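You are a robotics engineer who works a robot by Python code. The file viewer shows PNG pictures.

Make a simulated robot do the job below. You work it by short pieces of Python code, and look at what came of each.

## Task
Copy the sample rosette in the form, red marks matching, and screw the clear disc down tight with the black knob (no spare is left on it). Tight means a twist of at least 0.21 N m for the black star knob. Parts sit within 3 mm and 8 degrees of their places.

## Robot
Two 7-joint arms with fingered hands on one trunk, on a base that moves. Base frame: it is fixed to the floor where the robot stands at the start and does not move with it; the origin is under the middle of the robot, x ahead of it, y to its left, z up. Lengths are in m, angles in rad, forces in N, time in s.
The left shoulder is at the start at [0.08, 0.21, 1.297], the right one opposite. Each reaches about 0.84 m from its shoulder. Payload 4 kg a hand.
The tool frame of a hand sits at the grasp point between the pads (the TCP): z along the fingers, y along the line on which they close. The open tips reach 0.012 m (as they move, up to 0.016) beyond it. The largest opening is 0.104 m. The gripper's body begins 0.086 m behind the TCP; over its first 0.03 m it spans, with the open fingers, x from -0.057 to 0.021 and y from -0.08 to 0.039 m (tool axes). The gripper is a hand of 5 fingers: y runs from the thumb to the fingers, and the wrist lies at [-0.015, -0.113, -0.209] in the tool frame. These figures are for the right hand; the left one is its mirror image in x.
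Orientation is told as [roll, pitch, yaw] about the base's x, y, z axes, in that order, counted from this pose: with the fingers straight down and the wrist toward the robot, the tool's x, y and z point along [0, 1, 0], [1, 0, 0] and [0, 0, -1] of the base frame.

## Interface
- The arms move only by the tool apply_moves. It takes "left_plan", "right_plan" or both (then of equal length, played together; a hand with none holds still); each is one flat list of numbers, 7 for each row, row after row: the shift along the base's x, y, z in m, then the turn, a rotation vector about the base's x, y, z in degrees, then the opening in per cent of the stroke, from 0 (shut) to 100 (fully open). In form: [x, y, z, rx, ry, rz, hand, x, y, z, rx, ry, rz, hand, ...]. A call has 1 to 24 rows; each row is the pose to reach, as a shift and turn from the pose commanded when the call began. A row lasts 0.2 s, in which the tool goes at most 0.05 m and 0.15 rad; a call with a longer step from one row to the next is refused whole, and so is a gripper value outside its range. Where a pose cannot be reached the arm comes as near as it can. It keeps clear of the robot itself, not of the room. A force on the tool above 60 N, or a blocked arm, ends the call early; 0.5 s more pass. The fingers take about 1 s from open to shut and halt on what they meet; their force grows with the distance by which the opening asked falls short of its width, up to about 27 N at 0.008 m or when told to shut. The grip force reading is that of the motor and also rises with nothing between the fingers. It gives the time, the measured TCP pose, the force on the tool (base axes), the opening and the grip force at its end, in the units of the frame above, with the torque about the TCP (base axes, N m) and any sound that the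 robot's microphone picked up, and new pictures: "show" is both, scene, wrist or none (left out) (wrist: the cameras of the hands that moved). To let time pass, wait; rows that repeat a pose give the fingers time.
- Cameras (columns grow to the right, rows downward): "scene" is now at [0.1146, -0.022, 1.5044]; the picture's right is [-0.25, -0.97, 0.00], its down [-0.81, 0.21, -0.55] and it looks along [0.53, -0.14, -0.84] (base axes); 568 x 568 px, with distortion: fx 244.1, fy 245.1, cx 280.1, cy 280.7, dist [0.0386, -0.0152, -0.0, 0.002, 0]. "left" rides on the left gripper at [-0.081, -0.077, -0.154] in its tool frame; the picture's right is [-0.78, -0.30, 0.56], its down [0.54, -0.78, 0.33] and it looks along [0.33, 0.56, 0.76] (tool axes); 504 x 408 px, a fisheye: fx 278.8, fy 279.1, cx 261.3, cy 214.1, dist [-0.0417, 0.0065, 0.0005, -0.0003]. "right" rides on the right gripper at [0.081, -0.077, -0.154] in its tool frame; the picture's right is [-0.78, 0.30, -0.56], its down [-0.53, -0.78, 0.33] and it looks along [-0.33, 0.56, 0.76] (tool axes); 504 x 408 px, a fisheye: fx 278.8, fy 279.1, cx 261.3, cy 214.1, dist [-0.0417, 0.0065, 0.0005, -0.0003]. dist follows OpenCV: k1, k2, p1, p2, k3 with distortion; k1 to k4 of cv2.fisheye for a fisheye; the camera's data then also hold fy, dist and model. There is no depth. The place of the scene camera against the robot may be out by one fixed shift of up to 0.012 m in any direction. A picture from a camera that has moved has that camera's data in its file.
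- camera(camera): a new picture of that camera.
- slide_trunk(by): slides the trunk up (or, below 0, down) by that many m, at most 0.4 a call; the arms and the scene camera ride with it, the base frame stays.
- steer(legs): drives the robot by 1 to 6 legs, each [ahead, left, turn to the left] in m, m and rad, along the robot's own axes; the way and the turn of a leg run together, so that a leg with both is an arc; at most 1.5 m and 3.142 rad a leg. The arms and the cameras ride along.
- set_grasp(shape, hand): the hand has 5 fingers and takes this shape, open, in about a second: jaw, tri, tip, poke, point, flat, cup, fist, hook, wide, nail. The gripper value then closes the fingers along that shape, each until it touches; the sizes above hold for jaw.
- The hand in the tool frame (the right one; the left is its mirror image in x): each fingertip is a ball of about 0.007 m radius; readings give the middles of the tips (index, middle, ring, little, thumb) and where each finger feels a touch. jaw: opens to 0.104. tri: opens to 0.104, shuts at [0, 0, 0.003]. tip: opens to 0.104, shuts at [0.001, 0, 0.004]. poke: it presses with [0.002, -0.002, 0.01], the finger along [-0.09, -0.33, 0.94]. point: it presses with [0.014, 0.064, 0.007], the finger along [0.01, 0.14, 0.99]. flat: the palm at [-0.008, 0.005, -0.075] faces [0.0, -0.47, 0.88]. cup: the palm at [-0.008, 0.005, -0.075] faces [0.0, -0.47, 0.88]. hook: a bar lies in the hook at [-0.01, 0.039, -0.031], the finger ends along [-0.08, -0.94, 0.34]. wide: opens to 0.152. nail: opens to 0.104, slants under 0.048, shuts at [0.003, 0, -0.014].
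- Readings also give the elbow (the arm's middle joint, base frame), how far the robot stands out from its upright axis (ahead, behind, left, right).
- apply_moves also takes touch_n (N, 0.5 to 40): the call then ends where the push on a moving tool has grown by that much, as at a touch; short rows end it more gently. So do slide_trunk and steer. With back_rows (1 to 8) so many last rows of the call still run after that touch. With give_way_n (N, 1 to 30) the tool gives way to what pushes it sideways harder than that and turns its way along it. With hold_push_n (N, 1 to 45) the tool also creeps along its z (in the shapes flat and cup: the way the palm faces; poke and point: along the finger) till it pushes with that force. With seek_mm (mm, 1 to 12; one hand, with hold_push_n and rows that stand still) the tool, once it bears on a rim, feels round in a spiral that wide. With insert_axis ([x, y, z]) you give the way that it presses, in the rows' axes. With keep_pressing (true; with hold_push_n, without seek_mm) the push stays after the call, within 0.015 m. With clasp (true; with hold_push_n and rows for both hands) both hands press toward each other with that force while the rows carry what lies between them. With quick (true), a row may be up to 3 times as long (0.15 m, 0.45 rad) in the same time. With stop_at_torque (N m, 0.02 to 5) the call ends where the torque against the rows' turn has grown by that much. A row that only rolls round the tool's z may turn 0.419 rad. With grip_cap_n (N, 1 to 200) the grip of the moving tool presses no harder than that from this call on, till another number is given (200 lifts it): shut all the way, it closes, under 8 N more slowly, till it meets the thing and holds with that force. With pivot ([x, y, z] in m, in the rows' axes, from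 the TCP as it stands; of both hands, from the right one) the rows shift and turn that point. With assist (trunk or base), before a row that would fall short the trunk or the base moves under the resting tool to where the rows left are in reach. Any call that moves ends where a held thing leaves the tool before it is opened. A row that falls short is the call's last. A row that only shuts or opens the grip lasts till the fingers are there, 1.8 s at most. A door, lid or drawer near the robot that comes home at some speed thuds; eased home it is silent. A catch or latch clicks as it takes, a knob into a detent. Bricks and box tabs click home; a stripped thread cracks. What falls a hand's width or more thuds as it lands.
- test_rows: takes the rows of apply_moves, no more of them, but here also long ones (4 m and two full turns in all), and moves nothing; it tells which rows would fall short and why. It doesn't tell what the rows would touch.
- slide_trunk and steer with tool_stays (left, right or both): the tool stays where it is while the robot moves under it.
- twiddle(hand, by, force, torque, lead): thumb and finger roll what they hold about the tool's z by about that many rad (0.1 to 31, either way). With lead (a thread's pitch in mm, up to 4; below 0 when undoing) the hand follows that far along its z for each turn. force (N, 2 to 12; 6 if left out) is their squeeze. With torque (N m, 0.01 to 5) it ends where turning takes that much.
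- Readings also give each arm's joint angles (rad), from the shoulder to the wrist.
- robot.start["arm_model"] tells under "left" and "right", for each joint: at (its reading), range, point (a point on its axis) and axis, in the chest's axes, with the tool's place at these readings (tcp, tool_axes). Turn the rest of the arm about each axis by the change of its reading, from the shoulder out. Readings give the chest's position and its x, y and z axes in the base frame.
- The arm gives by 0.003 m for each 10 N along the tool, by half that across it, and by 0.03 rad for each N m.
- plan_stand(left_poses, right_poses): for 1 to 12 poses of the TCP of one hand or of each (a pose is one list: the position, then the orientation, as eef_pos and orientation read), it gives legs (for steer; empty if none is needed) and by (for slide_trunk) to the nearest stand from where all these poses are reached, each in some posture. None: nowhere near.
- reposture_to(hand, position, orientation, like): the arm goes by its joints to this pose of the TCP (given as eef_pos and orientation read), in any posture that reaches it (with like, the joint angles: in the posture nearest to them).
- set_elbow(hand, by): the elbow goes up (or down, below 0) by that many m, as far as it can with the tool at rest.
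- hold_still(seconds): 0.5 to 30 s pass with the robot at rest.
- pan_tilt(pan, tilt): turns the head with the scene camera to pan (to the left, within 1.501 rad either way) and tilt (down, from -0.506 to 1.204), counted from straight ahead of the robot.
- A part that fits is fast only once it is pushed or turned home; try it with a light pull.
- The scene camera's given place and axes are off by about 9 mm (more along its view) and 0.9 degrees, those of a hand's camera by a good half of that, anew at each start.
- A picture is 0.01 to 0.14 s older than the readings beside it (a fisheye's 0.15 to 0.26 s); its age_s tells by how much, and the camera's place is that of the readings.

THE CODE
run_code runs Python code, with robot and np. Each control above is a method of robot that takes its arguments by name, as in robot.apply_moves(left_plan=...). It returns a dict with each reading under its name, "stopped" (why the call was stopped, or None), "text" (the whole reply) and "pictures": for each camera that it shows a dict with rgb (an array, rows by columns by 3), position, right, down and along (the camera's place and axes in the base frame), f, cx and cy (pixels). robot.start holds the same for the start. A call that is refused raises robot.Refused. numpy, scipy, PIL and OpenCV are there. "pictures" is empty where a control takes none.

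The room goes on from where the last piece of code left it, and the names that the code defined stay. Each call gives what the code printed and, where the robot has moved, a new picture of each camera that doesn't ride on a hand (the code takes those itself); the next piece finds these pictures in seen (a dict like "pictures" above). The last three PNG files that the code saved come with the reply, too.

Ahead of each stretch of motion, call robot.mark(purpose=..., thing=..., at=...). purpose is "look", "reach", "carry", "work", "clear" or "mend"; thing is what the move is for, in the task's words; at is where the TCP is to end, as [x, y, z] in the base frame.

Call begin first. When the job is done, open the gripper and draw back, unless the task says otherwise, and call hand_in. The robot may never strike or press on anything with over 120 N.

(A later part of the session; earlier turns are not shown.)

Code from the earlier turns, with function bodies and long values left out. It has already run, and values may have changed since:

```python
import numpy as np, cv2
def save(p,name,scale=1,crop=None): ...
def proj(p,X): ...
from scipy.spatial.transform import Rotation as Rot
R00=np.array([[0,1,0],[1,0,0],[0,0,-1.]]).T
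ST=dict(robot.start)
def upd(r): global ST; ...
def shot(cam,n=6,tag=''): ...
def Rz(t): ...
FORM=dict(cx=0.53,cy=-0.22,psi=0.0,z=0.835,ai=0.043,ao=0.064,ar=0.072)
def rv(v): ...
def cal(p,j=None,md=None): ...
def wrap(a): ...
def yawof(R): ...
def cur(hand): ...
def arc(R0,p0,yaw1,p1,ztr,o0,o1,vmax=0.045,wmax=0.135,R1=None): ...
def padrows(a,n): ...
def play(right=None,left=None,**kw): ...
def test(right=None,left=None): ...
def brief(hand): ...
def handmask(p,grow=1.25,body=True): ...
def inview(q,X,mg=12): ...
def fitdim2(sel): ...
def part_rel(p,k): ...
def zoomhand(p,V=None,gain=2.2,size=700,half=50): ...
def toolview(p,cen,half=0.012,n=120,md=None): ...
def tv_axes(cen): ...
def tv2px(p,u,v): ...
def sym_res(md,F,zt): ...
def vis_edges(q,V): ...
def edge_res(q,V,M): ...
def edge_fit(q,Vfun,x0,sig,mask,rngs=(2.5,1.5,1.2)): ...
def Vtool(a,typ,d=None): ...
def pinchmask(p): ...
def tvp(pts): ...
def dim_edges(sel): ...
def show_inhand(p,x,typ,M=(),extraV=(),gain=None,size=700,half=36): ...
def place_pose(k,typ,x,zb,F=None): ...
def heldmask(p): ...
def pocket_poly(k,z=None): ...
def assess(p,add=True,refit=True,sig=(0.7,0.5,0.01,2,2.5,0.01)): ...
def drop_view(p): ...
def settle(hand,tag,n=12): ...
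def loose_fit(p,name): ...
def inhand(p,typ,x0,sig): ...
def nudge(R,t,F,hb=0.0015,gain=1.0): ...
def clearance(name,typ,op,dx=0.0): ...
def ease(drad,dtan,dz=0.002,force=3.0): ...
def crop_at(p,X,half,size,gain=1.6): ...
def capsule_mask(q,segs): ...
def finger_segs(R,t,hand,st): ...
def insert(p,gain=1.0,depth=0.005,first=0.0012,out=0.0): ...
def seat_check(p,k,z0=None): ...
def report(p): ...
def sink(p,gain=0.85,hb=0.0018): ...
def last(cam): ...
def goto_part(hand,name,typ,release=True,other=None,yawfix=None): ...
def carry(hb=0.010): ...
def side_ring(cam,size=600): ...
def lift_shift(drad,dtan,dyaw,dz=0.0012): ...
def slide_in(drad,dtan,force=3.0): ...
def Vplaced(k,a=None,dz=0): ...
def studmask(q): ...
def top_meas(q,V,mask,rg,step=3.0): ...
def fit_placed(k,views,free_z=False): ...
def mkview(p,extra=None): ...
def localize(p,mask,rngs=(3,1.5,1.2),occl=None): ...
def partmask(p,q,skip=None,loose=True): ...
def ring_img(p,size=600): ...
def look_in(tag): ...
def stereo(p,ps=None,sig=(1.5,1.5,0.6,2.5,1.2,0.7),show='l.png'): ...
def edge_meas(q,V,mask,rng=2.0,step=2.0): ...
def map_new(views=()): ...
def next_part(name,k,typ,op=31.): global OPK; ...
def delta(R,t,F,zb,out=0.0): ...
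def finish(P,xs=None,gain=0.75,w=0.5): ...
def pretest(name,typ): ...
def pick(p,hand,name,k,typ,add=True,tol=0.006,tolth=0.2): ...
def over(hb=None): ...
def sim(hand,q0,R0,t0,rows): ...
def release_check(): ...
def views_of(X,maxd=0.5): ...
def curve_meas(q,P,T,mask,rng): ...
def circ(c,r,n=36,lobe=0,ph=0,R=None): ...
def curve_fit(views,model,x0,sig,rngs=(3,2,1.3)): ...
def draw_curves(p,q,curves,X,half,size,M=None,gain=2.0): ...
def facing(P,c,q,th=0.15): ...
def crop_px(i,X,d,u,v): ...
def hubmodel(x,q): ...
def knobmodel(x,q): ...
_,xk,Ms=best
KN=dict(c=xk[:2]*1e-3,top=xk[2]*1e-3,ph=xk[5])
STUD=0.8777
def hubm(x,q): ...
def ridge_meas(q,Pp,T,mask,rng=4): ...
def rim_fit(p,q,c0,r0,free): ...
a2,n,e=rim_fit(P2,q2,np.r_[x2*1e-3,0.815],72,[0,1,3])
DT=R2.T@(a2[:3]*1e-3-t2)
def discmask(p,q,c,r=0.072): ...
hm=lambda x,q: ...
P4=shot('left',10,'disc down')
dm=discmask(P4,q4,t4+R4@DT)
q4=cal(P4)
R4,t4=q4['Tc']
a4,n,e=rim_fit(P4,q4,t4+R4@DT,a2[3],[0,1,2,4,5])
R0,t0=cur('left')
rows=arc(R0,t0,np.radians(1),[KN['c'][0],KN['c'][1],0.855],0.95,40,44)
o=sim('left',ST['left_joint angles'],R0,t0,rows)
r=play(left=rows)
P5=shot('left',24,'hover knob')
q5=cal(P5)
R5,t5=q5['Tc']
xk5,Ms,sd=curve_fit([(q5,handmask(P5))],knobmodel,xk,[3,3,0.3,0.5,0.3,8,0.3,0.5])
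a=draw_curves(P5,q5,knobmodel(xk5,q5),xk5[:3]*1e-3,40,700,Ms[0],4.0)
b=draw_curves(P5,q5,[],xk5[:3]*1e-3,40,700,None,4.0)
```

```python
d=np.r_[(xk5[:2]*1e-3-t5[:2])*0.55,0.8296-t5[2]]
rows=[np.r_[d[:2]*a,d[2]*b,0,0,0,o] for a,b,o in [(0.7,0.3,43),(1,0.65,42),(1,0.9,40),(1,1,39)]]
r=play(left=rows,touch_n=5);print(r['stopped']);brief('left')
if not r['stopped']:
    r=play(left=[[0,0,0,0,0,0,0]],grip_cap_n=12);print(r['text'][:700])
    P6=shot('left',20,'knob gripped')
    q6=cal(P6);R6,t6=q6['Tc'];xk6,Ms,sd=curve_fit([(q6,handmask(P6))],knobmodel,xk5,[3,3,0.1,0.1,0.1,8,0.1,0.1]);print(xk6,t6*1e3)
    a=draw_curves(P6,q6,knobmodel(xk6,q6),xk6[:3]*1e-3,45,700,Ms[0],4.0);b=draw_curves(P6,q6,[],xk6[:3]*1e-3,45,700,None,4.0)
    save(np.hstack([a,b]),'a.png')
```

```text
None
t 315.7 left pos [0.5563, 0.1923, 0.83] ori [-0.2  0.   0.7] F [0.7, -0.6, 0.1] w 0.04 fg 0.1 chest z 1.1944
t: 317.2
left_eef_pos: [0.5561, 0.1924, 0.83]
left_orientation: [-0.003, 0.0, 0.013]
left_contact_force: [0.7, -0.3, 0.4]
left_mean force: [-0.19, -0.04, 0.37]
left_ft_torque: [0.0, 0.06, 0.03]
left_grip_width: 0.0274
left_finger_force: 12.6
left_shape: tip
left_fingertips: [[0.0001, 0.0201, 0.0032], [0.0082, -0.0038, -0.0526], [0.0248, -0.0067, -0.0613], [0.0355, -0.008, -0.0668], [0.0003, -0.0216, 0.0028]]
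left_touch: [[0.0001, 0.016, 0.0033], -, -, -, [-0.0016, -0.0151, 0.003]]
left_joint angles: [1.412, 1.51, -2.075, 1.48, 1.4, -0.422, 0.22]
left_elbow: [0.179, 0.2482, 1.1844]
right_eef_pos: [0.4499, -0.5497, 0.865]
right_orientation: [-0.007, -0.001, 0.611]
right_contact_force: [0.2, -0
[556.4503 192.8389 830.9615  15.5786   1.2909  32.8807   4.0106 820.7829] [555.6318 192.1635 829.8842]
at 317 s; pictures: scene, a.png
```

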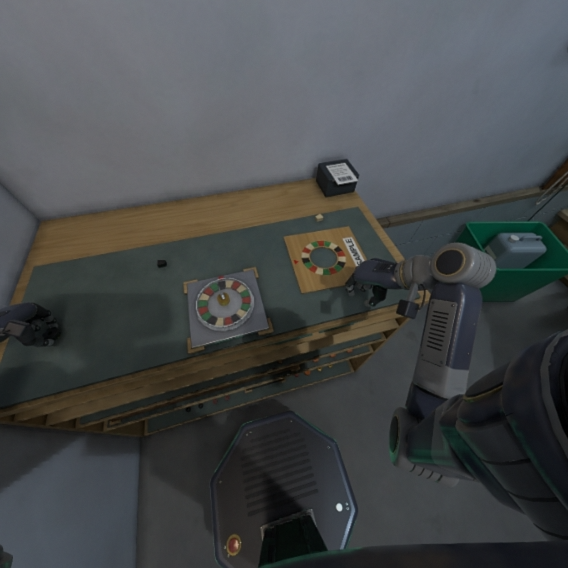

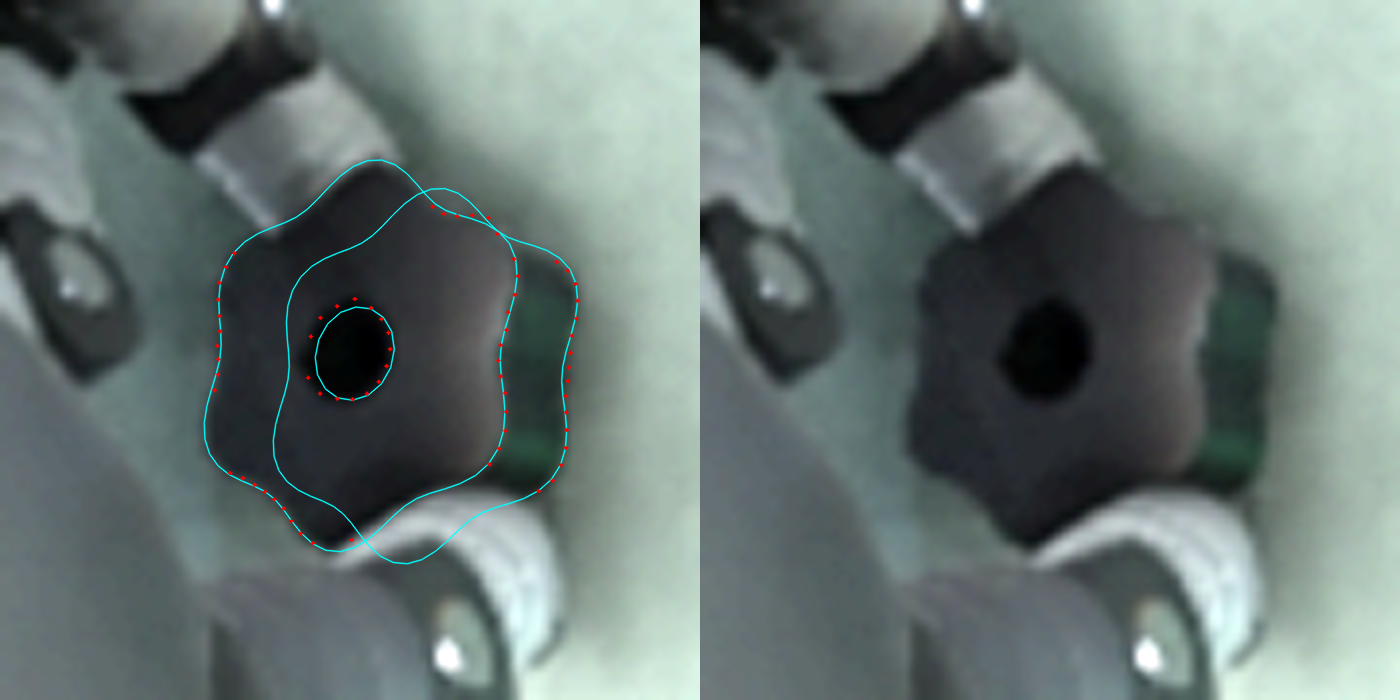

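```python
KT=R6.T@(xk6[:3]*1e-3-t6);print('knob top in tool',KT*1e3)
R0,t0=R6,t6
tg=np.array([FORM['cx'],FORM['cy'],0.905])
for y0 in [60,45,30,15]:
    rows=arc(R0,t0,np.radians(y0),tg,0.945,0,0)
    o=sim('left',ST['left_joint angles'],R0,t0,rows);print('arrive',y0,o[-1][0][3].round(3),o[-1][1].round(2),round(o[-1][2],4),test(left=rows)[:80])
rows=arc(R0,t0,np.radians(30),tg,0.945,0,0)
turn=[np.r_[rows[-1,:3]+[0,0,-0.015],np.degrees((Rot.from_rotvec([0,0,np.radians(-a)])*Rot.from_rotvec(np.radians(rows[-1,3:6]))).as_rotvec()),0] for a in range(0,211,5)]
o=sim('left',ST['left_joint angles'],R0,t0,np.vstack([rows,turn]))
for a,k in list(zip(range(0,211,5),o[len(rows):]))[::3]: print(30-a,k[0][3].round(3),k[1].round(2),round(k[2],4))
print(test(left=np.vstack([rows[::2],turn[::3]])))
```

```text
knob top in tool [ 0.6624  0.8277 -1.0783]
arrive 60 [ 0.445 -0.014  1.169] [ 0.05  1.46 -1.75  1.46  1.08 -1.89  2.45] 0.0002 every row is in reach
left fingertips at the last pose, as now bent (base frame)
arrive 45 [0.443 0.006 1.179] [ 0.12  1.49 -1.8   1.59  1.   -1.78  2.28] 0.0002 every row is in reach
left fingertips at the last pose, as now bent (base frame)
arrive 30 [0.438 0.029 1.189] [ 0.2   1.52 -1.84  1.71  0.92 -1.64  2.11] 0.0 every row is in reach
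left fingertips at the last pose, as now bent (base frame)
arrive 15 [0.43  0.056 1.196] [ 0.29  1.54 -1.87  1.8   0.84 -1.47  1.91] 0.0 every row is in reach
left fingertips at the last pose, as now bent (base frame)
30 [0.438 0.027 1.181] [ 0.19  1.49 -1.87  1.69  0.89 -1.62  2.12] 0.0
15 [0.431 0.052 1.193] [ 0.28  1.53 -1.91  1.78  0.82 -1.44  1.94] 0.0
0 [0.42  0.078 1.204] [ 0.37  1.56 -1.95  1.85  0.77 -1.24  1.74] 0.0
-15 [0.408 0.101 1.216] [ 0.46  1.6  -1.99  1.87  0.76 -1.    1.5 ] 0.0
-30 [0.397 0.116 1.233] [ 0.52  1.66 -2.03  1.85  0.84 -0.74  1.22] 0.0
-45 [0.393 0.113 1.264] [ 0.52  1.76 -2.13  1.8   1.07 -0.45  0.86] 0.0001
-60 [0.393 0.101 1.286] [ 0.49  1.82 -2.22  1.71  1.77 -0.27  0.02] 0.0
-75 [0.385 0.135 1.219] [ 0.6   1.61 -1.98  1.6   1.97 -0.57 -0.58] 0.0
-90 [0.388 0.132 1.186] [ 0.58  1.51 -1.86  1.47  2.08 -0.82 -0.95] 0.0
-105 [0.398 0.116 1.17 ] [ 0.52  1.46 -1.8   1.33  2.15 -1.04 -1.25] 0.0
-120 [0.411 0.092 1.164] [ 0.43  1.44 -1.76  1.19  2.18 -1.24 -1.5 ] 0.0
-135 [0.424 0.064 1.162] [ 0.32  1.44 -1.74  1.05  2.19 -1.43 -1.73] 0.0
-150 [0.435 0.034 1.163] [ 0.21  1.44 -1.75  0.92  2.18 -1.59 -1.96] 0.0
-165 [0.442 0.004 1.166] [ 0.11  1.45 -1.76  0.82  2.14 -1.72 -2.18] 0.0
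-180 [ 0.446 -0.024  1.17 ] [ 0.02  1.46 -1.79  0.75  2.09 -1.83 -2.4 ] 0.0
left hand would fall short: row 22 (row 22: joint 6, 7 at its end (1 is at the shoulder); short by 0.001 m and 0.105 rad; another posture of the arm reaches the last pose; with assist the robot looks for a place from which the rows are in reach)
left fingertips at the last pose, as now bent (base frame): [[0.516, -0.218, 0.884], [0.541, -0.226, 0.941], [0.544, -0.243, 0.949], [0.545, -0.253, 0.955], [0.557, -0.218, 0.885]]
at 317 s; pictures: scene
```

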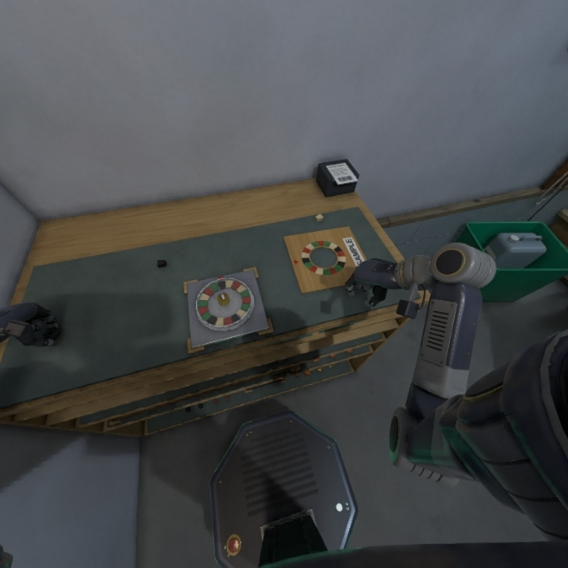

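```python
yw=np.radians(35);R1=Rz(yw)@R00
tgt=np.r_[FORM['cx']+0.0003,FORM['cy'],0.915];tgt[:2]-=(R1@KT)[:2]
rows=arc(R0,t0,yw,tgt,0.945,0,0,vmax=0.04)
rows=np.vstack([[0,0,0.004,0,0,0,0],rows])
robot.mark(purpose='carry',thing='black star knob',at=[float(tgt[0]),float(tgt[1]),0.893])
r=play(left=rows);print(r['stopped']);brief('left')
P7=settle('left','knob over stud',20);print(ST['text'][:700])
save(P7,'a.png',2)
```

```text
None
t 321.6 left pos [0.5361, -0.2187, 0.9126] ori [ 0.2  0.1 34.9] F [-0.4, -0.2, -0.9] w 0.0272 fg 11.9 chest z 1.1934
t: 322.1
left_eef_pos: [0.5362, -0.219, 0.9131]
left_orientation: [0.004, 0.001, 0.609]
left_contact_force: [0.2, -0.2, -0.6]
left_mean force: [0.36, -0.69, 0.0]
left_ft_torque: [0.01, -0.01, -0.03]
left_grip_width: 0.0272
left_finger_force: 11.9
left_shape: tip
left_fingertips: [[0.0001, 0.0201, 0.0032], [0.0085, -0.0021, -0.0587], [0.0248, -0.0036, -0.0658], [0.0371, -0.0061, -0.0701], [0.0003, -0.0216, 0.0028]]
left_touch: [[-0.0005, 0.0152, 0.0041], -, -, -, [-0.0009, -0.0148, 0.003]]
left_joint angles: [0.182, 1.529, -1.792, 1.703, 0.962, -1.723, 2.157]
left_elbow: [0.4405, 0.0227, 1.1869]
right_eef_pos: [0.4508, -0.5518, 0.8646]
right_orientation: [-0.007, -0.001, 0.611]
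right_contact_
at 322 s; pictures: scene, a.png
```

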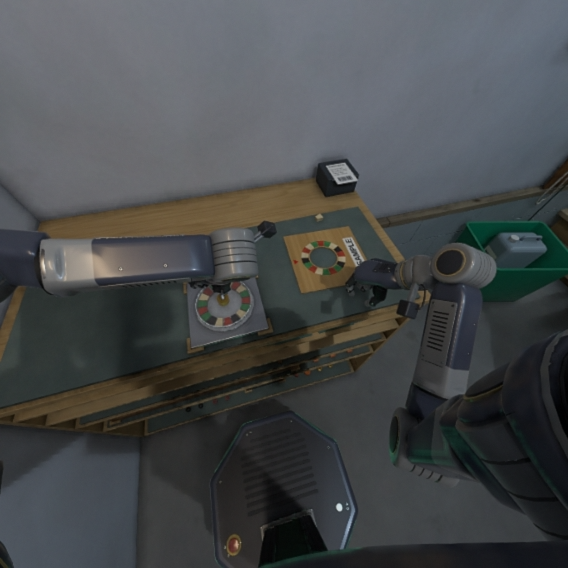

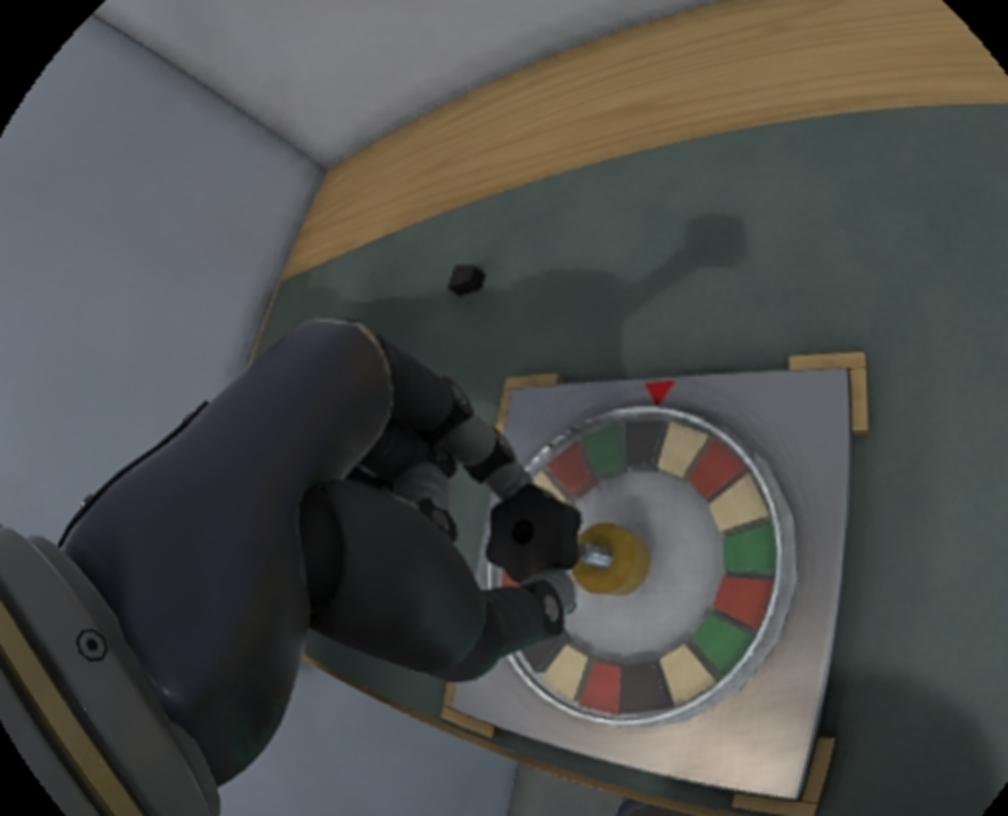

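```python
c=np.array([FORM['cx'],FORM['cy']])
def knobmask(p,q,top):
    m=np.zeros(p['rgb'].shape[:2],np.uint8);h=np.vstack([proj(q,circ(top-[0,0,dz],0.0172)[0]) for dz in (0,0.0105)]);cv2.fillConvexPoly(m,cv2.convexHull(np.round(h).astype(np.int32)),1);return m>0
def knob6(x,q):
    # x: cx,cy,ztop,phase,tiltx,tilty ; pivot at the top centre
    top=x[:3]*1e-3;R=rv(np.radians([x[4],x[5],0]));ph=np.radians(x[3]);bot=top-R[:,2]*0.01005
    B=circ(bot,0.0155,72,0.0013,ph,R)
    return [(*circ(top,0.0155,72,0.0013,ph,R),None),(*circ(top+R[:,2]*0.0007,0.0041,16,R=R),None),(*B,facing(B[0],bot,q,0.35))]
# reference: on the mat
kr,Ms,sd=curve_fit([(q6,handmask(P6))],knob6,np.r_[xk6[:3],xk6[5],0,0],[2,2,0.05,5,3,3]);print('on mat',kr,sd)
P7.pop('j',None);q7=cal(P7);R7,t7=q7['Tc'];km=knobmask(P7,q7,t7+R7@KT);dm=discmask(P7,q7,np.r_[c,0.8405],0.0705)|km
print(localize(P7,handmask(P7)|dm,occl=dm),P7['j']*1e3)
q7=cal(P7);R7,t7=q7['Tc'];print('tcp',t7*1e3,'tilt',np.degrees(Rot.from_matrix(R7@(Rz(yawof(R7))@R00).T).as_rotvec()))
k0=np.r_[(t7+R7@KT)*1e3,xk6[5]+np.degrees(yawof(R7)-yawof(R6)),0,0];print('pred',k0)
k7,Ms,sd=curve_fit([(q7,handmask(P7))],knob6,k0,[2,2,0.3,5,3,3]);print('now',k7,sd)
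hm=lambda x,q:hubmodel(np.r_[x[:3],14.8,4.1,x[2]-15.6],q)[::2]
h7,Mh,sd=curve_fit([(q7,handmask(P7)|km)],hm,np.r_[c*1e3,858.3],[2,2,0.3]);print('hub',h7,sd,'form',c*1e3)
cv=knob6(k7,q7)+hm(h7,q7)+[(*circ(np.r_[c,z],0.0039,16),None) for z in (STUD,0.8583)]
a=draw_curves(P7,q7,cv,np.r_[c,0.89],50,800,Ms[0]+Mh[0],2.5);b=draw_curves(P7,q7,[],np.r_[c,0.89],50,800,None,2.5)
save(np.hstack([a,b]),'a.png')
```

```text
on mat [556.37   192.8174 830.9709  33.0165   0.7424   0.2705] [0.076  0.0633 0.0708 0.67   0.5893 0.7834]
(8, 181, 0.54) [ 1.0316  0.2728  0.1077  0.0187 -0.5615  0.5274]
tcp [ 536.4731 -218.0447  913.3202] tilt [0.2405 0.1033 0.0001]
pred [ 536.7744 -217.0323  914.4022   67.0466    0.        0.    ]
now [ 536.9109 -217.1812  914.0158   67.016    -1.3158   -0.0325] [0.0671 0.2399 0.3487 0.6018 0.4686 0.852 ]
hub [ 536.0853 -217.8107  858.3629] [0.0892 0.2027 0.4015] form [ 536.0132 -218.3382]
at 322 s; pictures: a.png
```

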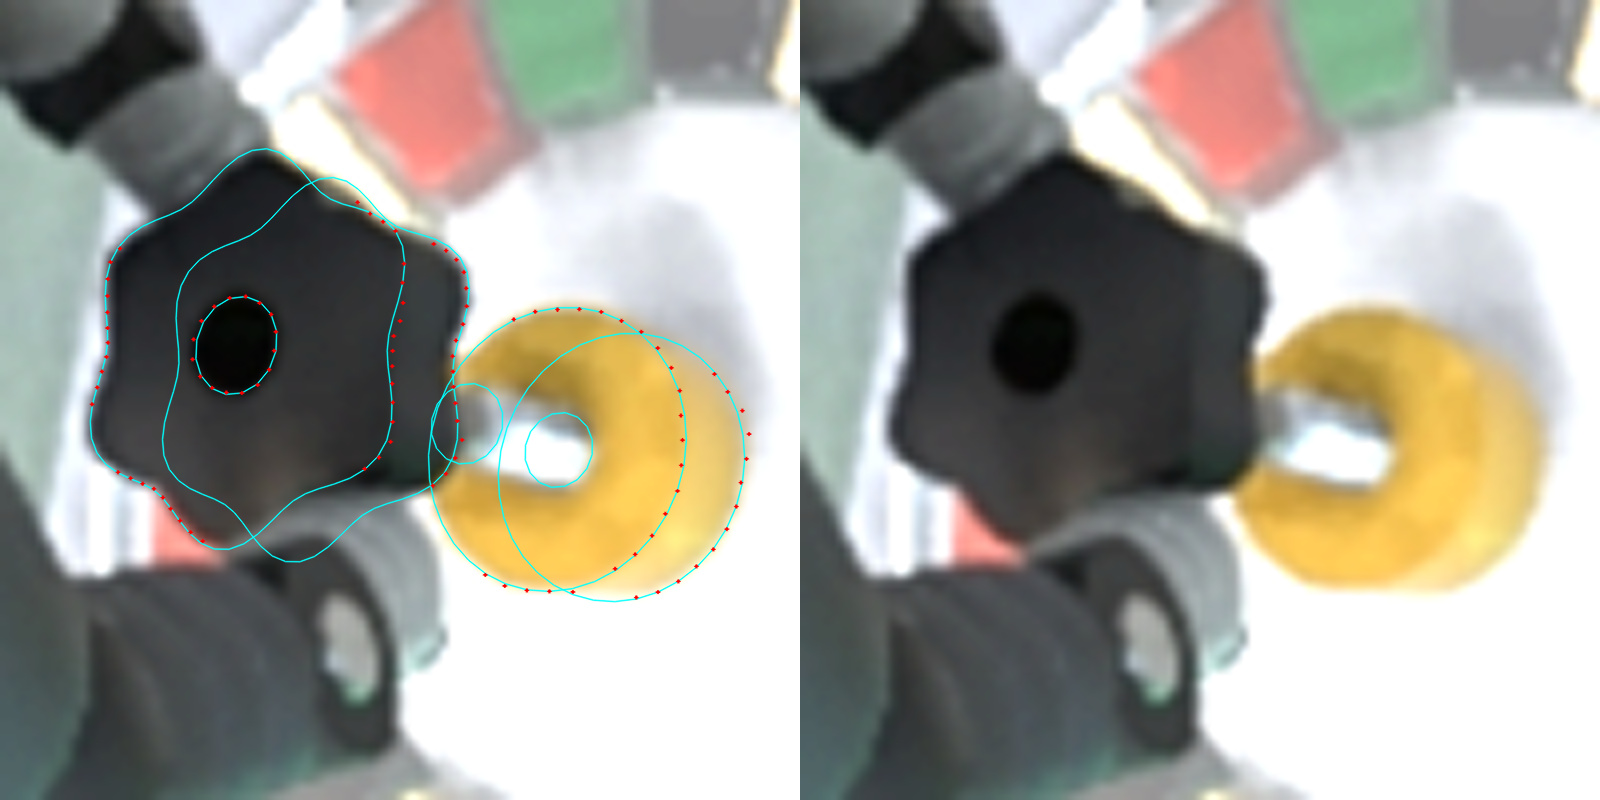

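```python
dxy=np.array([-0.0006,-0.0007])
zs=[5,11,15,17,18.2,19.2,20.2,21.2,22.2,23.2,24.2,25.2,26.2,27.2]
rows=[np.r_[dxy*min(1,z/11),-z*1e-3,0,0,0,0] for z in zs]
z_start=ST['left_eef_pos'][2]
r=play(left=rows,touch_n=3);print(r['stopped']);brief('left');print('went down',z_start-ST['left_eef_pos'][2])
P8=shot('left',20,'knob on stud');print(ST['text'][:900])
def knobfit(p,k0,show=True,sig=[2,2,0.5,5,3,3],loc=True):
    p.pop('j',None);q=cal(p);km=knobmask(p,q,k0[:3]*1e-3);dm=discmask(p,q,np.r_[c,0.8405],0.0705)|km
    if loc: localize(p,handmask(p)|dm,occl=dm)
    q=cal(p);R,t=q['Tc']
    k,Ms,sd=curve_fit([(q,handmask(p))],knob6,k0,sig)
    h,Mh,sdh=curve_fit([(q,handmask(p)|km)],hm,np.r_[c*1e3,858.3],[2,2,0.05])
    print('tcp',(t*1e3).round(1),'yaw',np.degrees(yawof(R)).round(1),'knob',k.round(2),'sd',sd.round(2),'hub',h.round(2))
    if show:
        cv=knob6(k,q)+hm(h,q);X=np.r_[c,k[2]*1e-3-0.012]
        save(np.hstack([draw_curves(p,q,cv,X,50,800,Ms[0]+Mh[0],2.5),draw_curves(p,q,[],X,50,800,None,2.5)]),'a.png')
    return k
R8,t8=cal(P8)['Tc'];k8=knobfit(P8,np.r_[(t8+R8@KT)*1e3,k7[3],0,0])
```

```text
None
t 325.2 left pos [0.5369, -0.2196, 0.887] ori [ 0.3  0.1 34.9] F [0.3, 0.2, -0.8] w 0.0271 fg 12.1 chest z 1.1934
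went down 0.026100000000000012
t: 325.2
left_eef_pos: [0.5369, -0.2196, 0.887]
left_orientation: [0.005, 0.001, 0.609]
left_contact_force: [0.3, 0.2, -0.8]
left_ft_torque: [0.01, 0.02, 0.0]
left_grip_width: 0.0271
left_finger_force: 12.1
left_shape: tip
left_fingertips: [[0.0001, 0.0201, 0.0032], [0.0085, -0.0021, -0.0587], [0.0248, -0.0036, -0.0658], [0.0371, -0.0061, -0.0701], [-0.0002, -0.0205, 0.0028]]
left_touch: [[0.0001, 0.0158, 0.0032], -, -, -, [-0.001, -0.0155, 0.0027]]
left_joint angles: [0.173, 1.471, -1.836, 1.677, 0.906, -1.689, 2.178]
left_elbow: [0.4385, 0.0203, 1.1672]
right_eef_pos: [0.4508, -0.5518, 0.8646]
right_orientation: [-0.007, -0.001, 0.611]
right_contact_force: [-0.9, 0.5, 0.2]
right_ft_torque: [-0.04, -0.04, -0.02]
right_grip_width: 0.0296
right_finger_force: 0.1
right_shape: tip
right_fingertips: [[0.0005, 0.0221, 0.0036], [-0.0086, -0.0041, -0.0481], [-0.025, -0.0068, -0.0555], [-0.0373,
tcp [ 535.8 -219.2  885.6] yaw 34.8 knob [ 536.2  -218.96  887.21   66.58   -1.03   -0.14] sd [0.07 0.31 0.45 0.63 0.48 0.95] hub [ 535.67 -219.05  858.3 ]
at 325 s; pictures: scene, a.png
```

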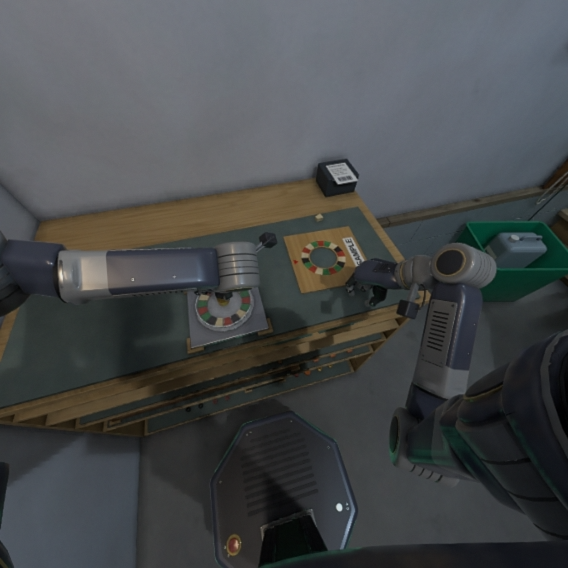

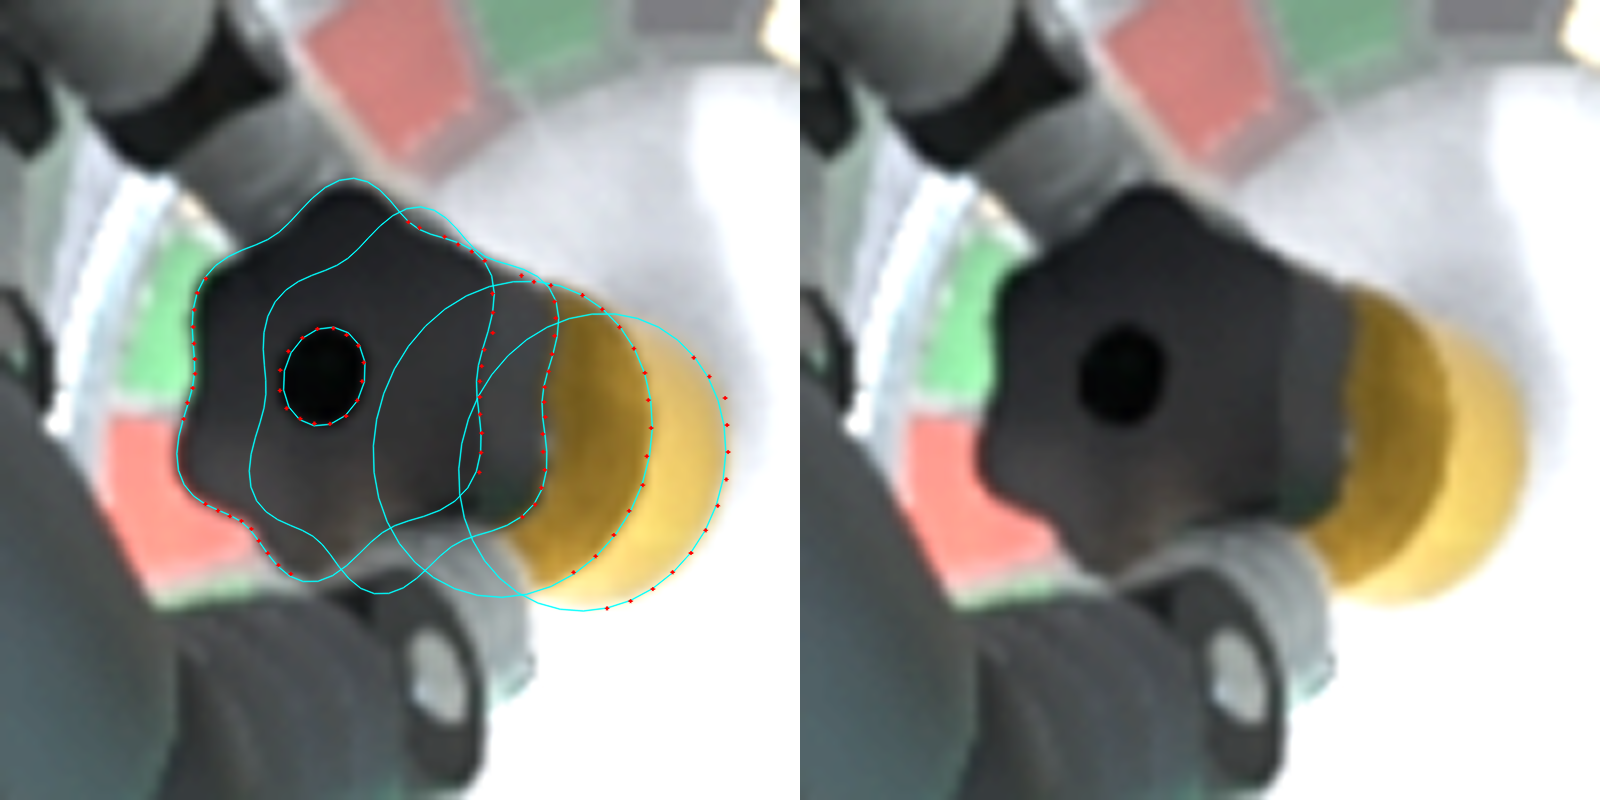

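```python
rows=[np.r_[0,0,-z*1e-3,0,0,0,0] for z in np.arange(1,12.1,1.0)]
z_start=ST['left_eef_pos'][2]
r=play(left=rows,touch_n=3);print(r['stopped']);brief('left');print('went down',z_start-ST['left_eef_pos'][2])
P9=shot('left',20,'knob on thread');print(ST['text'][:900])
R9,t9=cal(P9)['Tc'];k9=knobfit(P9,np.r_[(t9+R9@KT)*1e3,k7[3],0,0])
```

```text
STOPPED: stopped in row 9 (left hand): the force on the tool changed by as much as was asked; the commanded pose now lies on the row's line, as far along as the tool got
stopped in row 9 (left hand): the force on the tool changed by as much as was asked; the commanded pose now lies on the row's line, as far along as the tool got
t 327.5 left pos [0.5356, -0.2172, 0.8807] ori [ 0.2  0.1 34.9] F [-0.7, -0.2, 1.2] w 0.0267 fg 11.9 chest z 1.1919
went down 0.006299999999999972
t: 327.5
left_eef_pos: [0.5356, -0.2172, 0.8807]
left_orientation: [0.004, 0.001, 0.609]
left_contact_force: [-0.7, -0.2, 1.2]
left_ft_torque: [-0.04, -0.03, -0.02]
left_grip_width: 0.0267
left_finger_force: 11.9
left_shape: tip
left_fingertips: [[0.0001, 0.0201, 0.0032], [0.0085, -0.0021, -0.0587], [0.0248, -0.0036, -0.0658], [0.0371, -0.0061, -0.0701], [-0.0002, -0.0205, 0.0028]]
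left_touch: [[0.0015, 0.0162, 0.0037], -, -, -, [-0.0005, -0.015, 0.003]]
left_joint angles: [0.168, 1.473, -1.855, 1.672, 0.908, -1.674, 2.19]
left_elbow: [0.4409, 0.0195, 1.1664]
right_eef_pos: [0.4507, -0.5517, 0.8647]
right_orientation: [-0.007, -0.001, 0.611]
right_contact_force: [-0.4, -0.5, -1.1]
right_ft_torque: [0.0, 0.03, 0.01]
right_grip_width: 0.0296
right_finger_force: 0.0
right_shape: tip
right_fingertips: [[0.0005, 0.0221, 0.0036], [-0.0086, -0.0041, -0.0481], [-0.025, -0.0068, -0.0555], [-0.037
tcp [ 536.3 -218.5  880.7] yaw 34.9 knob [ 536.29 -217.34  881.91   68.29   -0.82   -0.55] sd [0.08 0.3  0.45 0.66 0.61 0.98] hub [ 535.96 -217.53  858.3 ]
at 328 s; pictures: scene, a.png
```

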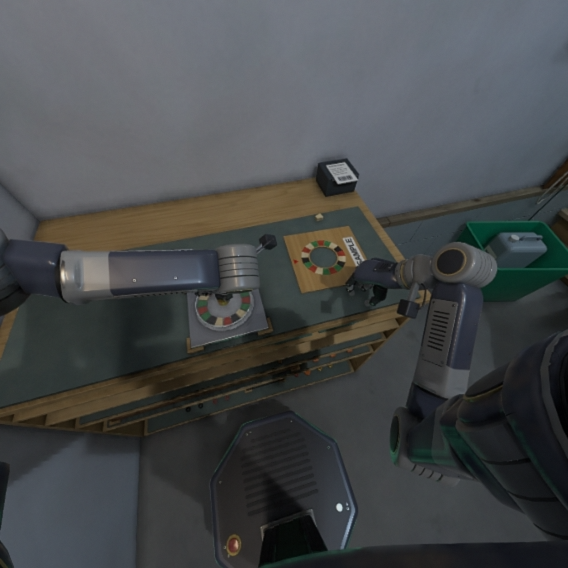

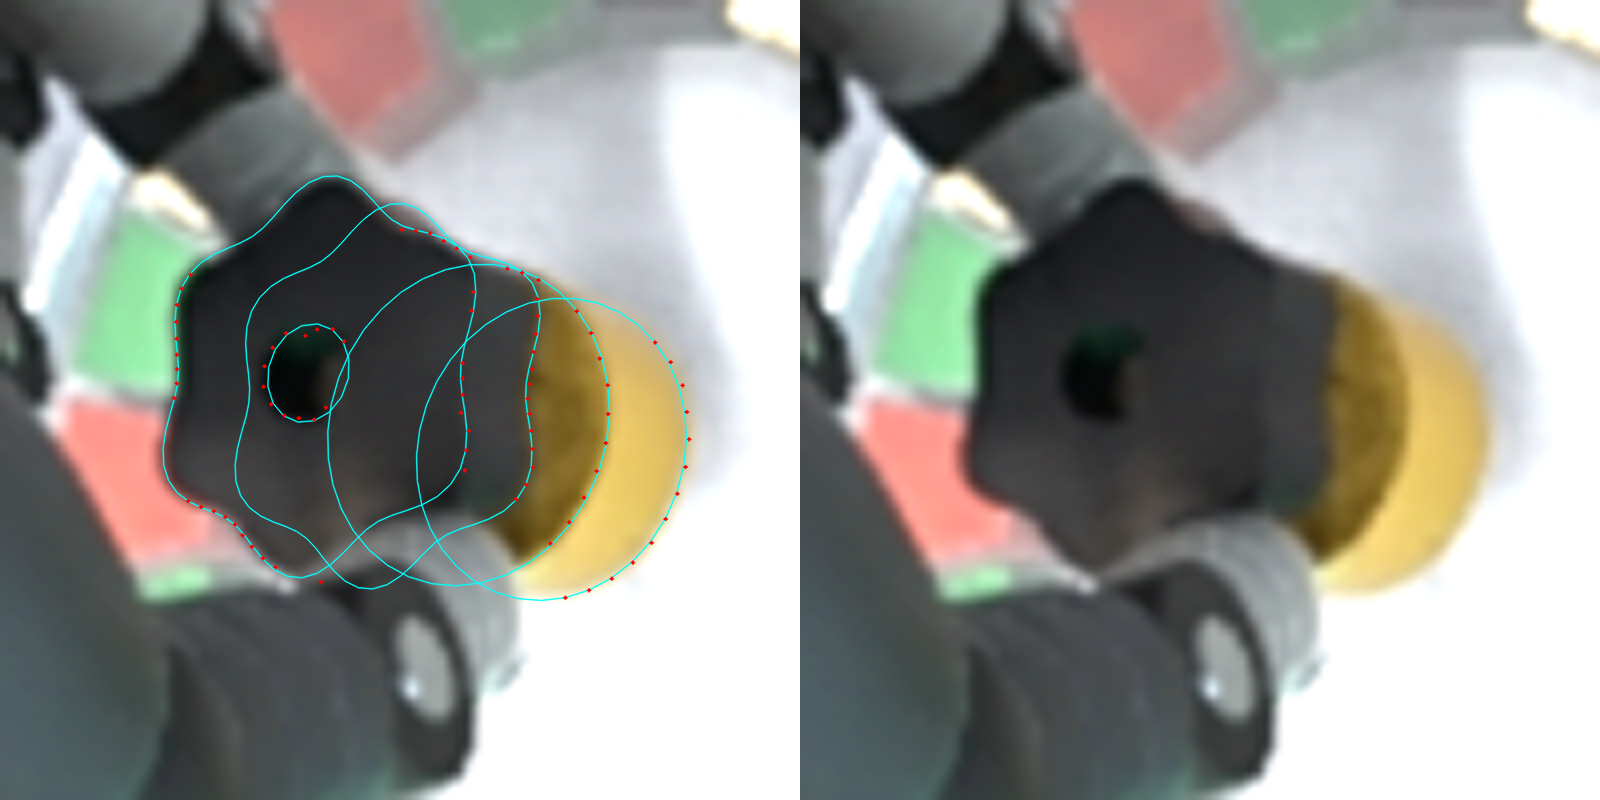

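```python
robot.mark(purpose='work',thing='black star knob',at=[0.536,-0.218,0.875])
R9,t9=cal(P9)['Tc'];pv=[float(v) for v in np.r_[k9[:2]*1e-3-t9[:2],0]*0.7];print(pv)
rows=[[0,0,0,0,0,-a,0] for a in (4,11,19,27,35,43,50,54)]
r=play(left=rows,hold_push_n=3,stop_at_torque=0.15,pivot=pv);print(r['stopped']);brief('left')
P10=settle('left','thread started',20);print(ST['text'][:700])
R_,t_=cal(P10)['Tc'];k10=knobfit(P10,np.r_[(t_+R_@KT)*1e3,k9[3]-54,0,0])
```

```text
[9.155907330660184e-06, 0.0008411664902220283, 0.0]
None
t 329.4 left pos [0.5353, -0.217, 0.8803] ori [  0.2  -0.1 -19. ] F [1.3, 0.3, 1.7] w 0.027 fg 11.9 chest z 1.1919
t: 330.0
left_eef_pos: [0.5353, -0.2171, 0.8803]
left_orientation: [0.003, -0.002, -0.328]
left_contact_force: [0.3, 0.5, 1.9]
left_mean force: [0.44, -0.1, 1.47]
left_ft_torque: [0.02, 0.0, 0.05]
left_grip_width: 0.027
left_finger_force: 12.2
left_shape: tip
left_fingertips: [[0.0001, 0.0201, 0.0032], [0.0085, -0.0021, -0.0587], [0.0248, -0.0036, -0.0658], [0.0371, -0.0061, -0.0701], [-0.0002, -0.0205, 0.0028]]
left_touch: [[0.0013, 0.0164, 0.003], -, -, -, [-0.001, -0.0153, 0.0025]]
left_joint angles: [0.504, 1.569, -1.974, 1.885, 0.737, -0.974, 1.417]
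left_elbow: [0.4029, 0.1108, 1.1997]
right_eef_pos: [0.4507, -0.5516, 0.8648]
right_orientation: [-0.007, -0.001, 0.611]
right_contact_forc
tcp [ 535.7 -218.6  880.3] yaw -18.8 knob [ 537.27 -217.72  880.93   17.88    0.21   -0.16] sd [0.25 0.15 0.42 0.6  0.8  0.68] hub [ 536.3  -217.87  858.3 ]
at 330 s; pictures: scene, a.png
```

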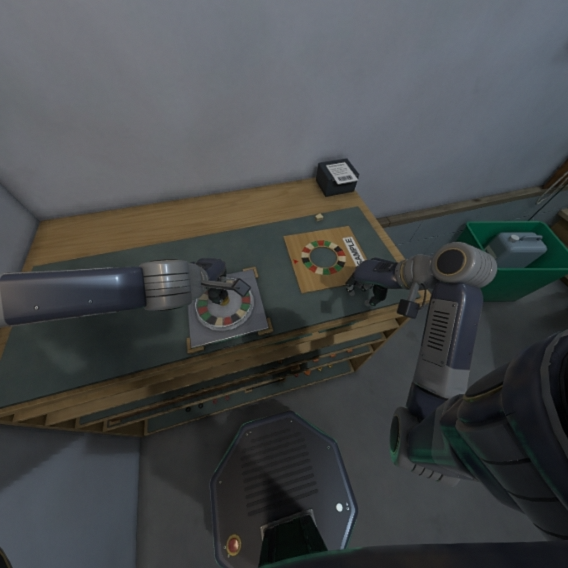

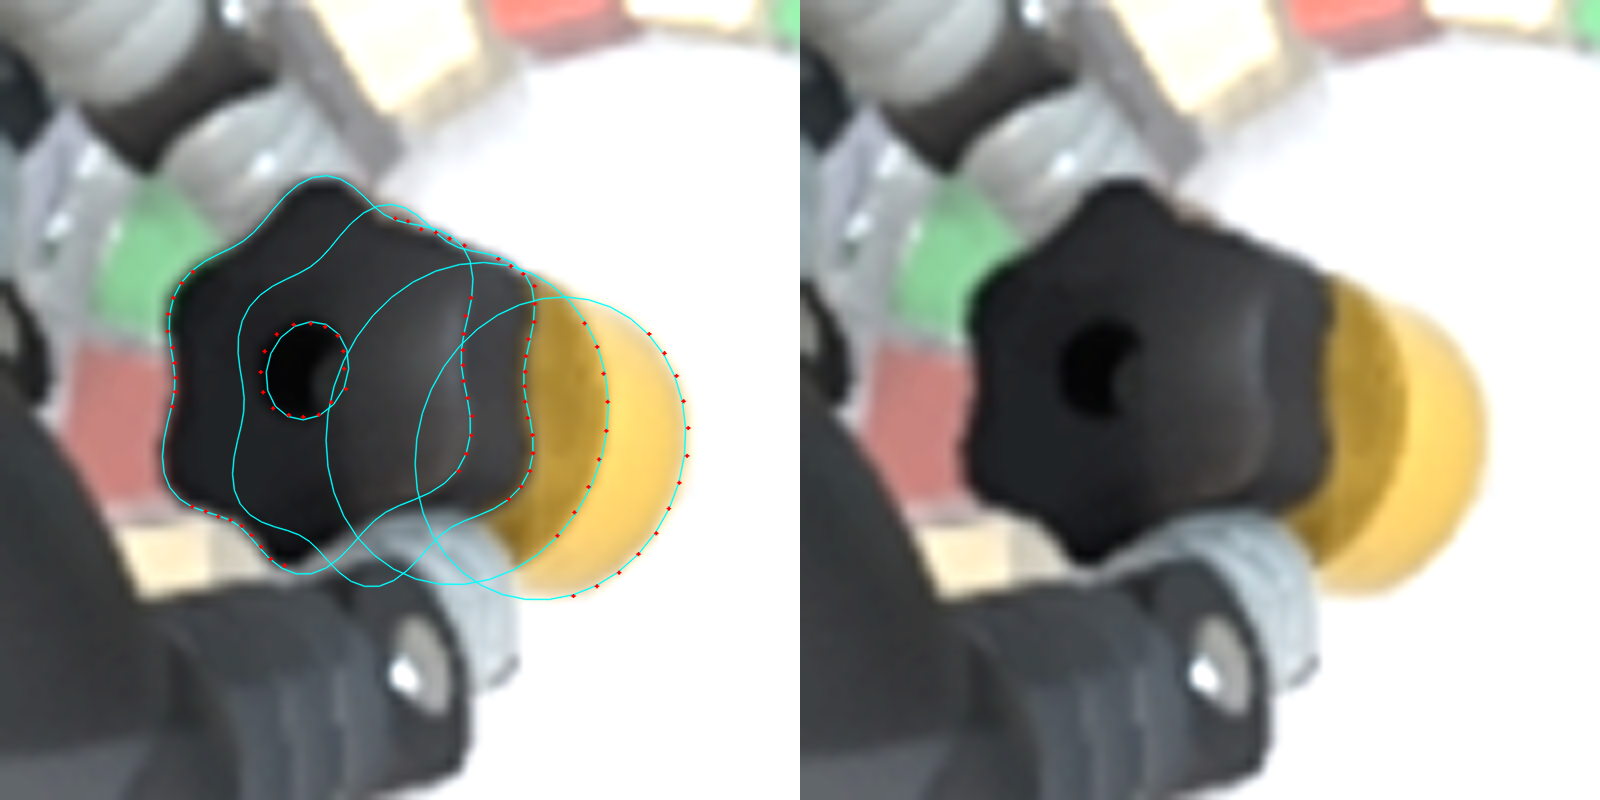

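```python
r=upd(robot.twiddle(hand='left',by=6.28,force=7,lead=1.25));print(r['text'][:1500])
P11=shot('left',20,'twiddle 1')
def knobauto(p,z0,**kw):
    q=cal(p);best=None;mk=handmask(p)
    for ph in range(0,60,10):
        k,Ms,sd=curve_fit([(q,mk)],knob6,np.r_[c*1e3+[0.3,0.5],z0,ph,0,0],[1,1,1,8,0.3,0.3]);sc=0
        for (Pp,T,vis),m in zip(knob6(k,q),Ms[0]):
            for a in m: sc+=a[3]*np.exp(-(np.dot(proj(q,Pp[a[0]])[0]-a[1],a[2])/0.4)**2)
        if best is None or sc>best[0]: best=(sc,k)
    return knobfit(p,best[1],sig=[1,1,1,5,0.5,0.5],**kw)
k11=knobauto(P11,880)
```

```text
t: 352.4
left_eef_pos: [0.5354, -0.2187, 0.8769]
left_orientation: [0.003, -0.002, -0.328]
left_contact_force: [0.1, -0.2, 0.2]
left_ft_torque: [0.0, 0.01, -0.02]
left_grip_width: 0.0364
left_finger_force: 0.0
left_shape: tip
left_fingertips: [[-0.0006, 0.0241, 0.0038], [0.0075, -0.0032, -0.0515], [0.0251, -0.0047, -0.0594], [0.0371, -0.0072, -0.0653], [0.0019, -0.0248, 0.002]]
left_joint angles: [0.504, 1.562, -1.979, 1.883, 0.73, -0.974, 1.419]
left_elbow: [0.4041, 0.1128, 1.1966]
right_eef_pos: [0.4508, -0.5515, 0.8647]
right_orientation: [-0.007, -0.001, 0.611]
right_contact_force: [0.2, -0.5, 0.7]
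right_ft_torque: [-0.01, 0.02, -0.02]
right_grip_width: 0.0296
right_finger_force: 0.0
right_shape: tip
right_fingertips: [[0.0005, 0.0221, 0.0036], [-0.0086, -0.0041, -0.0481], [-0.025, -0.0068, -0.0555], [-0.0373, -0.0085, -0.0625], [0.0007, -0.0218, 0.0027]]
right_joint angles: [1.309, 0.194, -0.742, 2.009, 0.731, -1.772, -0.874]
right_elbow: [0.1473, -0.5157, 0.8946]
trunk travel left (down, up): [-0.567, 0.273]
robot x, y, heading: [0.0714, -0.257, -0.0]
stands out: [0.512, 0.27, 0.442, 0.421]
chest position: [0.0734, -0.2604, 1.1919]
chest axes: [[1.0, 0.0005, -0.0022], [-0.0005, 1.0, 0.0002], [0.0022, -0.0002, 1.0]]
head pan, tilt: [-0.257, 0.99]
fingers rolled: 6.248
strokes: 11
tcp [ 535.3 -218.7  877.6] yaw -18.8 knob [ 537.7  -217.54  878.34   41.91   -0.21   -0.48] sd [0.25 0.15 0.42 0.48 0.53 0.4 ] hub [ 536.37 -218.03  858.3 ]
at 352 s; pictures: scene, a.png
```

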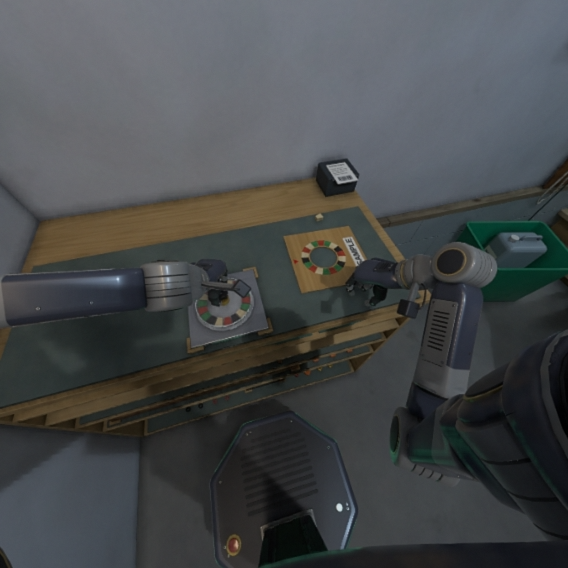

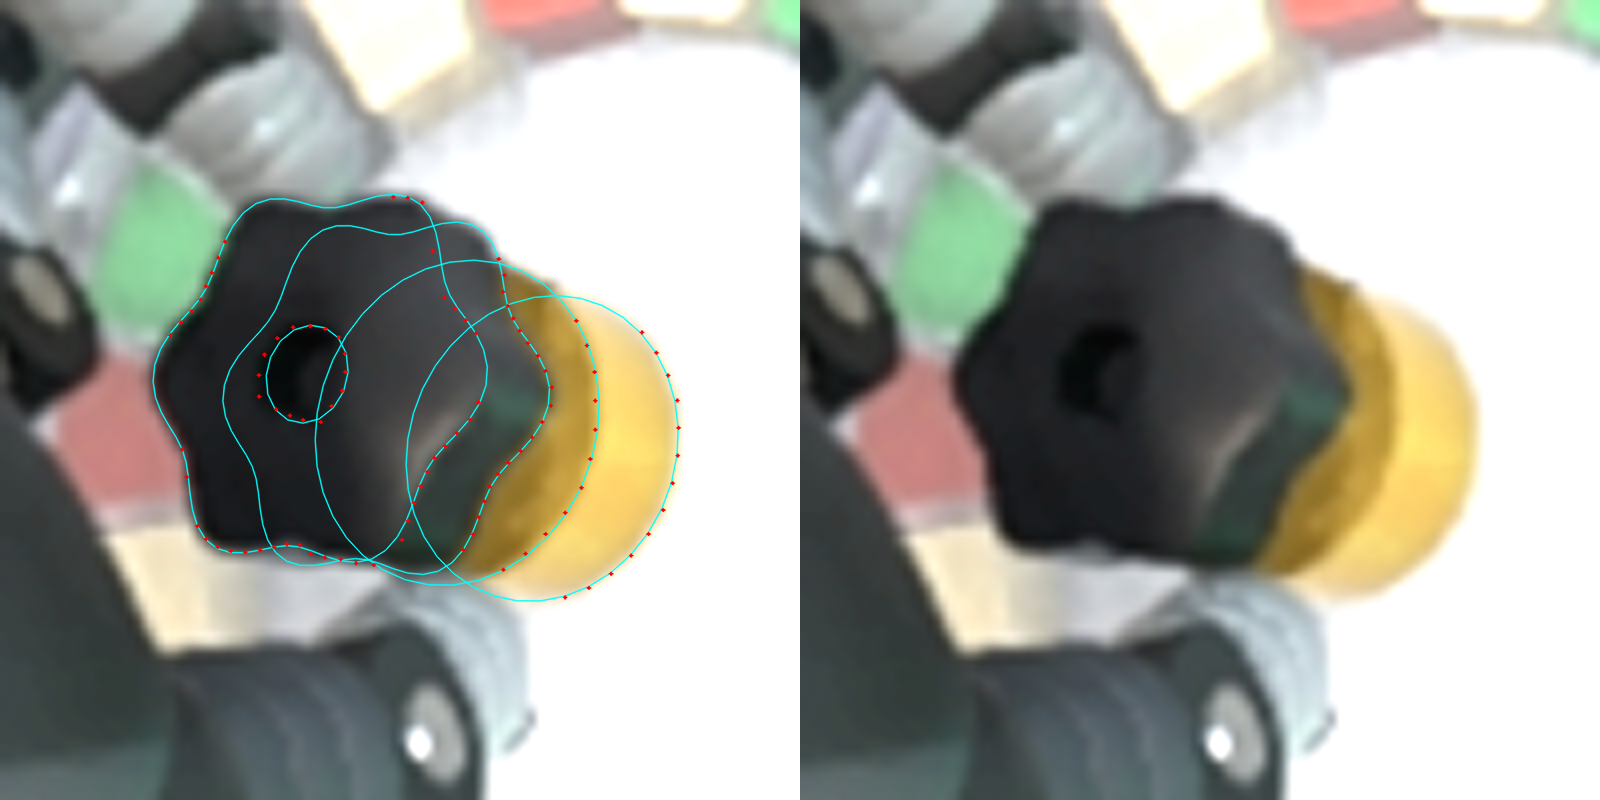

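```python
def stack(x,q):
    # common axis x,y ; knob top z ; phase
    return knob6(np.r_[x[:2],x[2],x[3],0,0],q)
def knobz(p,k0,show=False):
    q=cal(p);km=knobmask(p,q,k0[:3]*1e-3)
    h,Mh,sdh=curve_fit([(q,handmask(p)|km)],hm,np.r_[c*1e3,858.3],[2,2,0.02])
    k,Ms,sd=curve_fit([(q,handmask(p))],stack,np.r_[h[:2],k0[2]+1,k0[3]],[0.05,0.05,3,5])
    print(p['tag'],'axis',h[:2].round(2),'knob top',k[2].round(2),'gap',(k[2]-18.1-858.3).round(2),'phase',(k[3]%60).round(1),'tcp',(q['Tc'][1]*1e3).round(1))
    if show:
        cv=stack(k,q)+hm(h,q);X=np.r_[c,k[2]*1e-3-0.012]
        save(np.hstack([draw_curves(p,q,cv,X,50,800,Ms[0]+Mh[0],2.5),draw_curves(p,q,[],X,50,800,None,2.5)]),'a.png')
    return k
for p,k in [(P8,k8),(P9,k9),(P10,k10),(P11,k11)]: knobz(p,k)
Pr=shot('right',16,'right view');qr=cal(Pr);print(proj(qr,np.r_[c,0.87]))
Ps=shot('scene',16,'scene');save(Ps,'a.png',6,(180,250,280,350))
```

```text
knob on stud axis [ 535.67 -219.05] knob top 887.27 gap 10.87 phase 6.4 tcp [ 535.8 -219.2  885.6]
knob on thread axis [ 535.96 -217.53] knob top 882.0 gap 5.6 phase 8.8 tcp [ 536.3 -218.5  880.7]
thread started axis [ 536.31 -217.9 ] knob top 882.19 gap 5.79 phase 17.5 tcp [ 535.7 -218.6  880.3]
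twiddle 1 axis [ 536.37 -218.03] knob top 880.4 gap 4.0 phase 42.1 tcp [ 535.3 -218.7  877.6]
[[184.276  -13.5508]]
at 352 s; pictures: a.png
```

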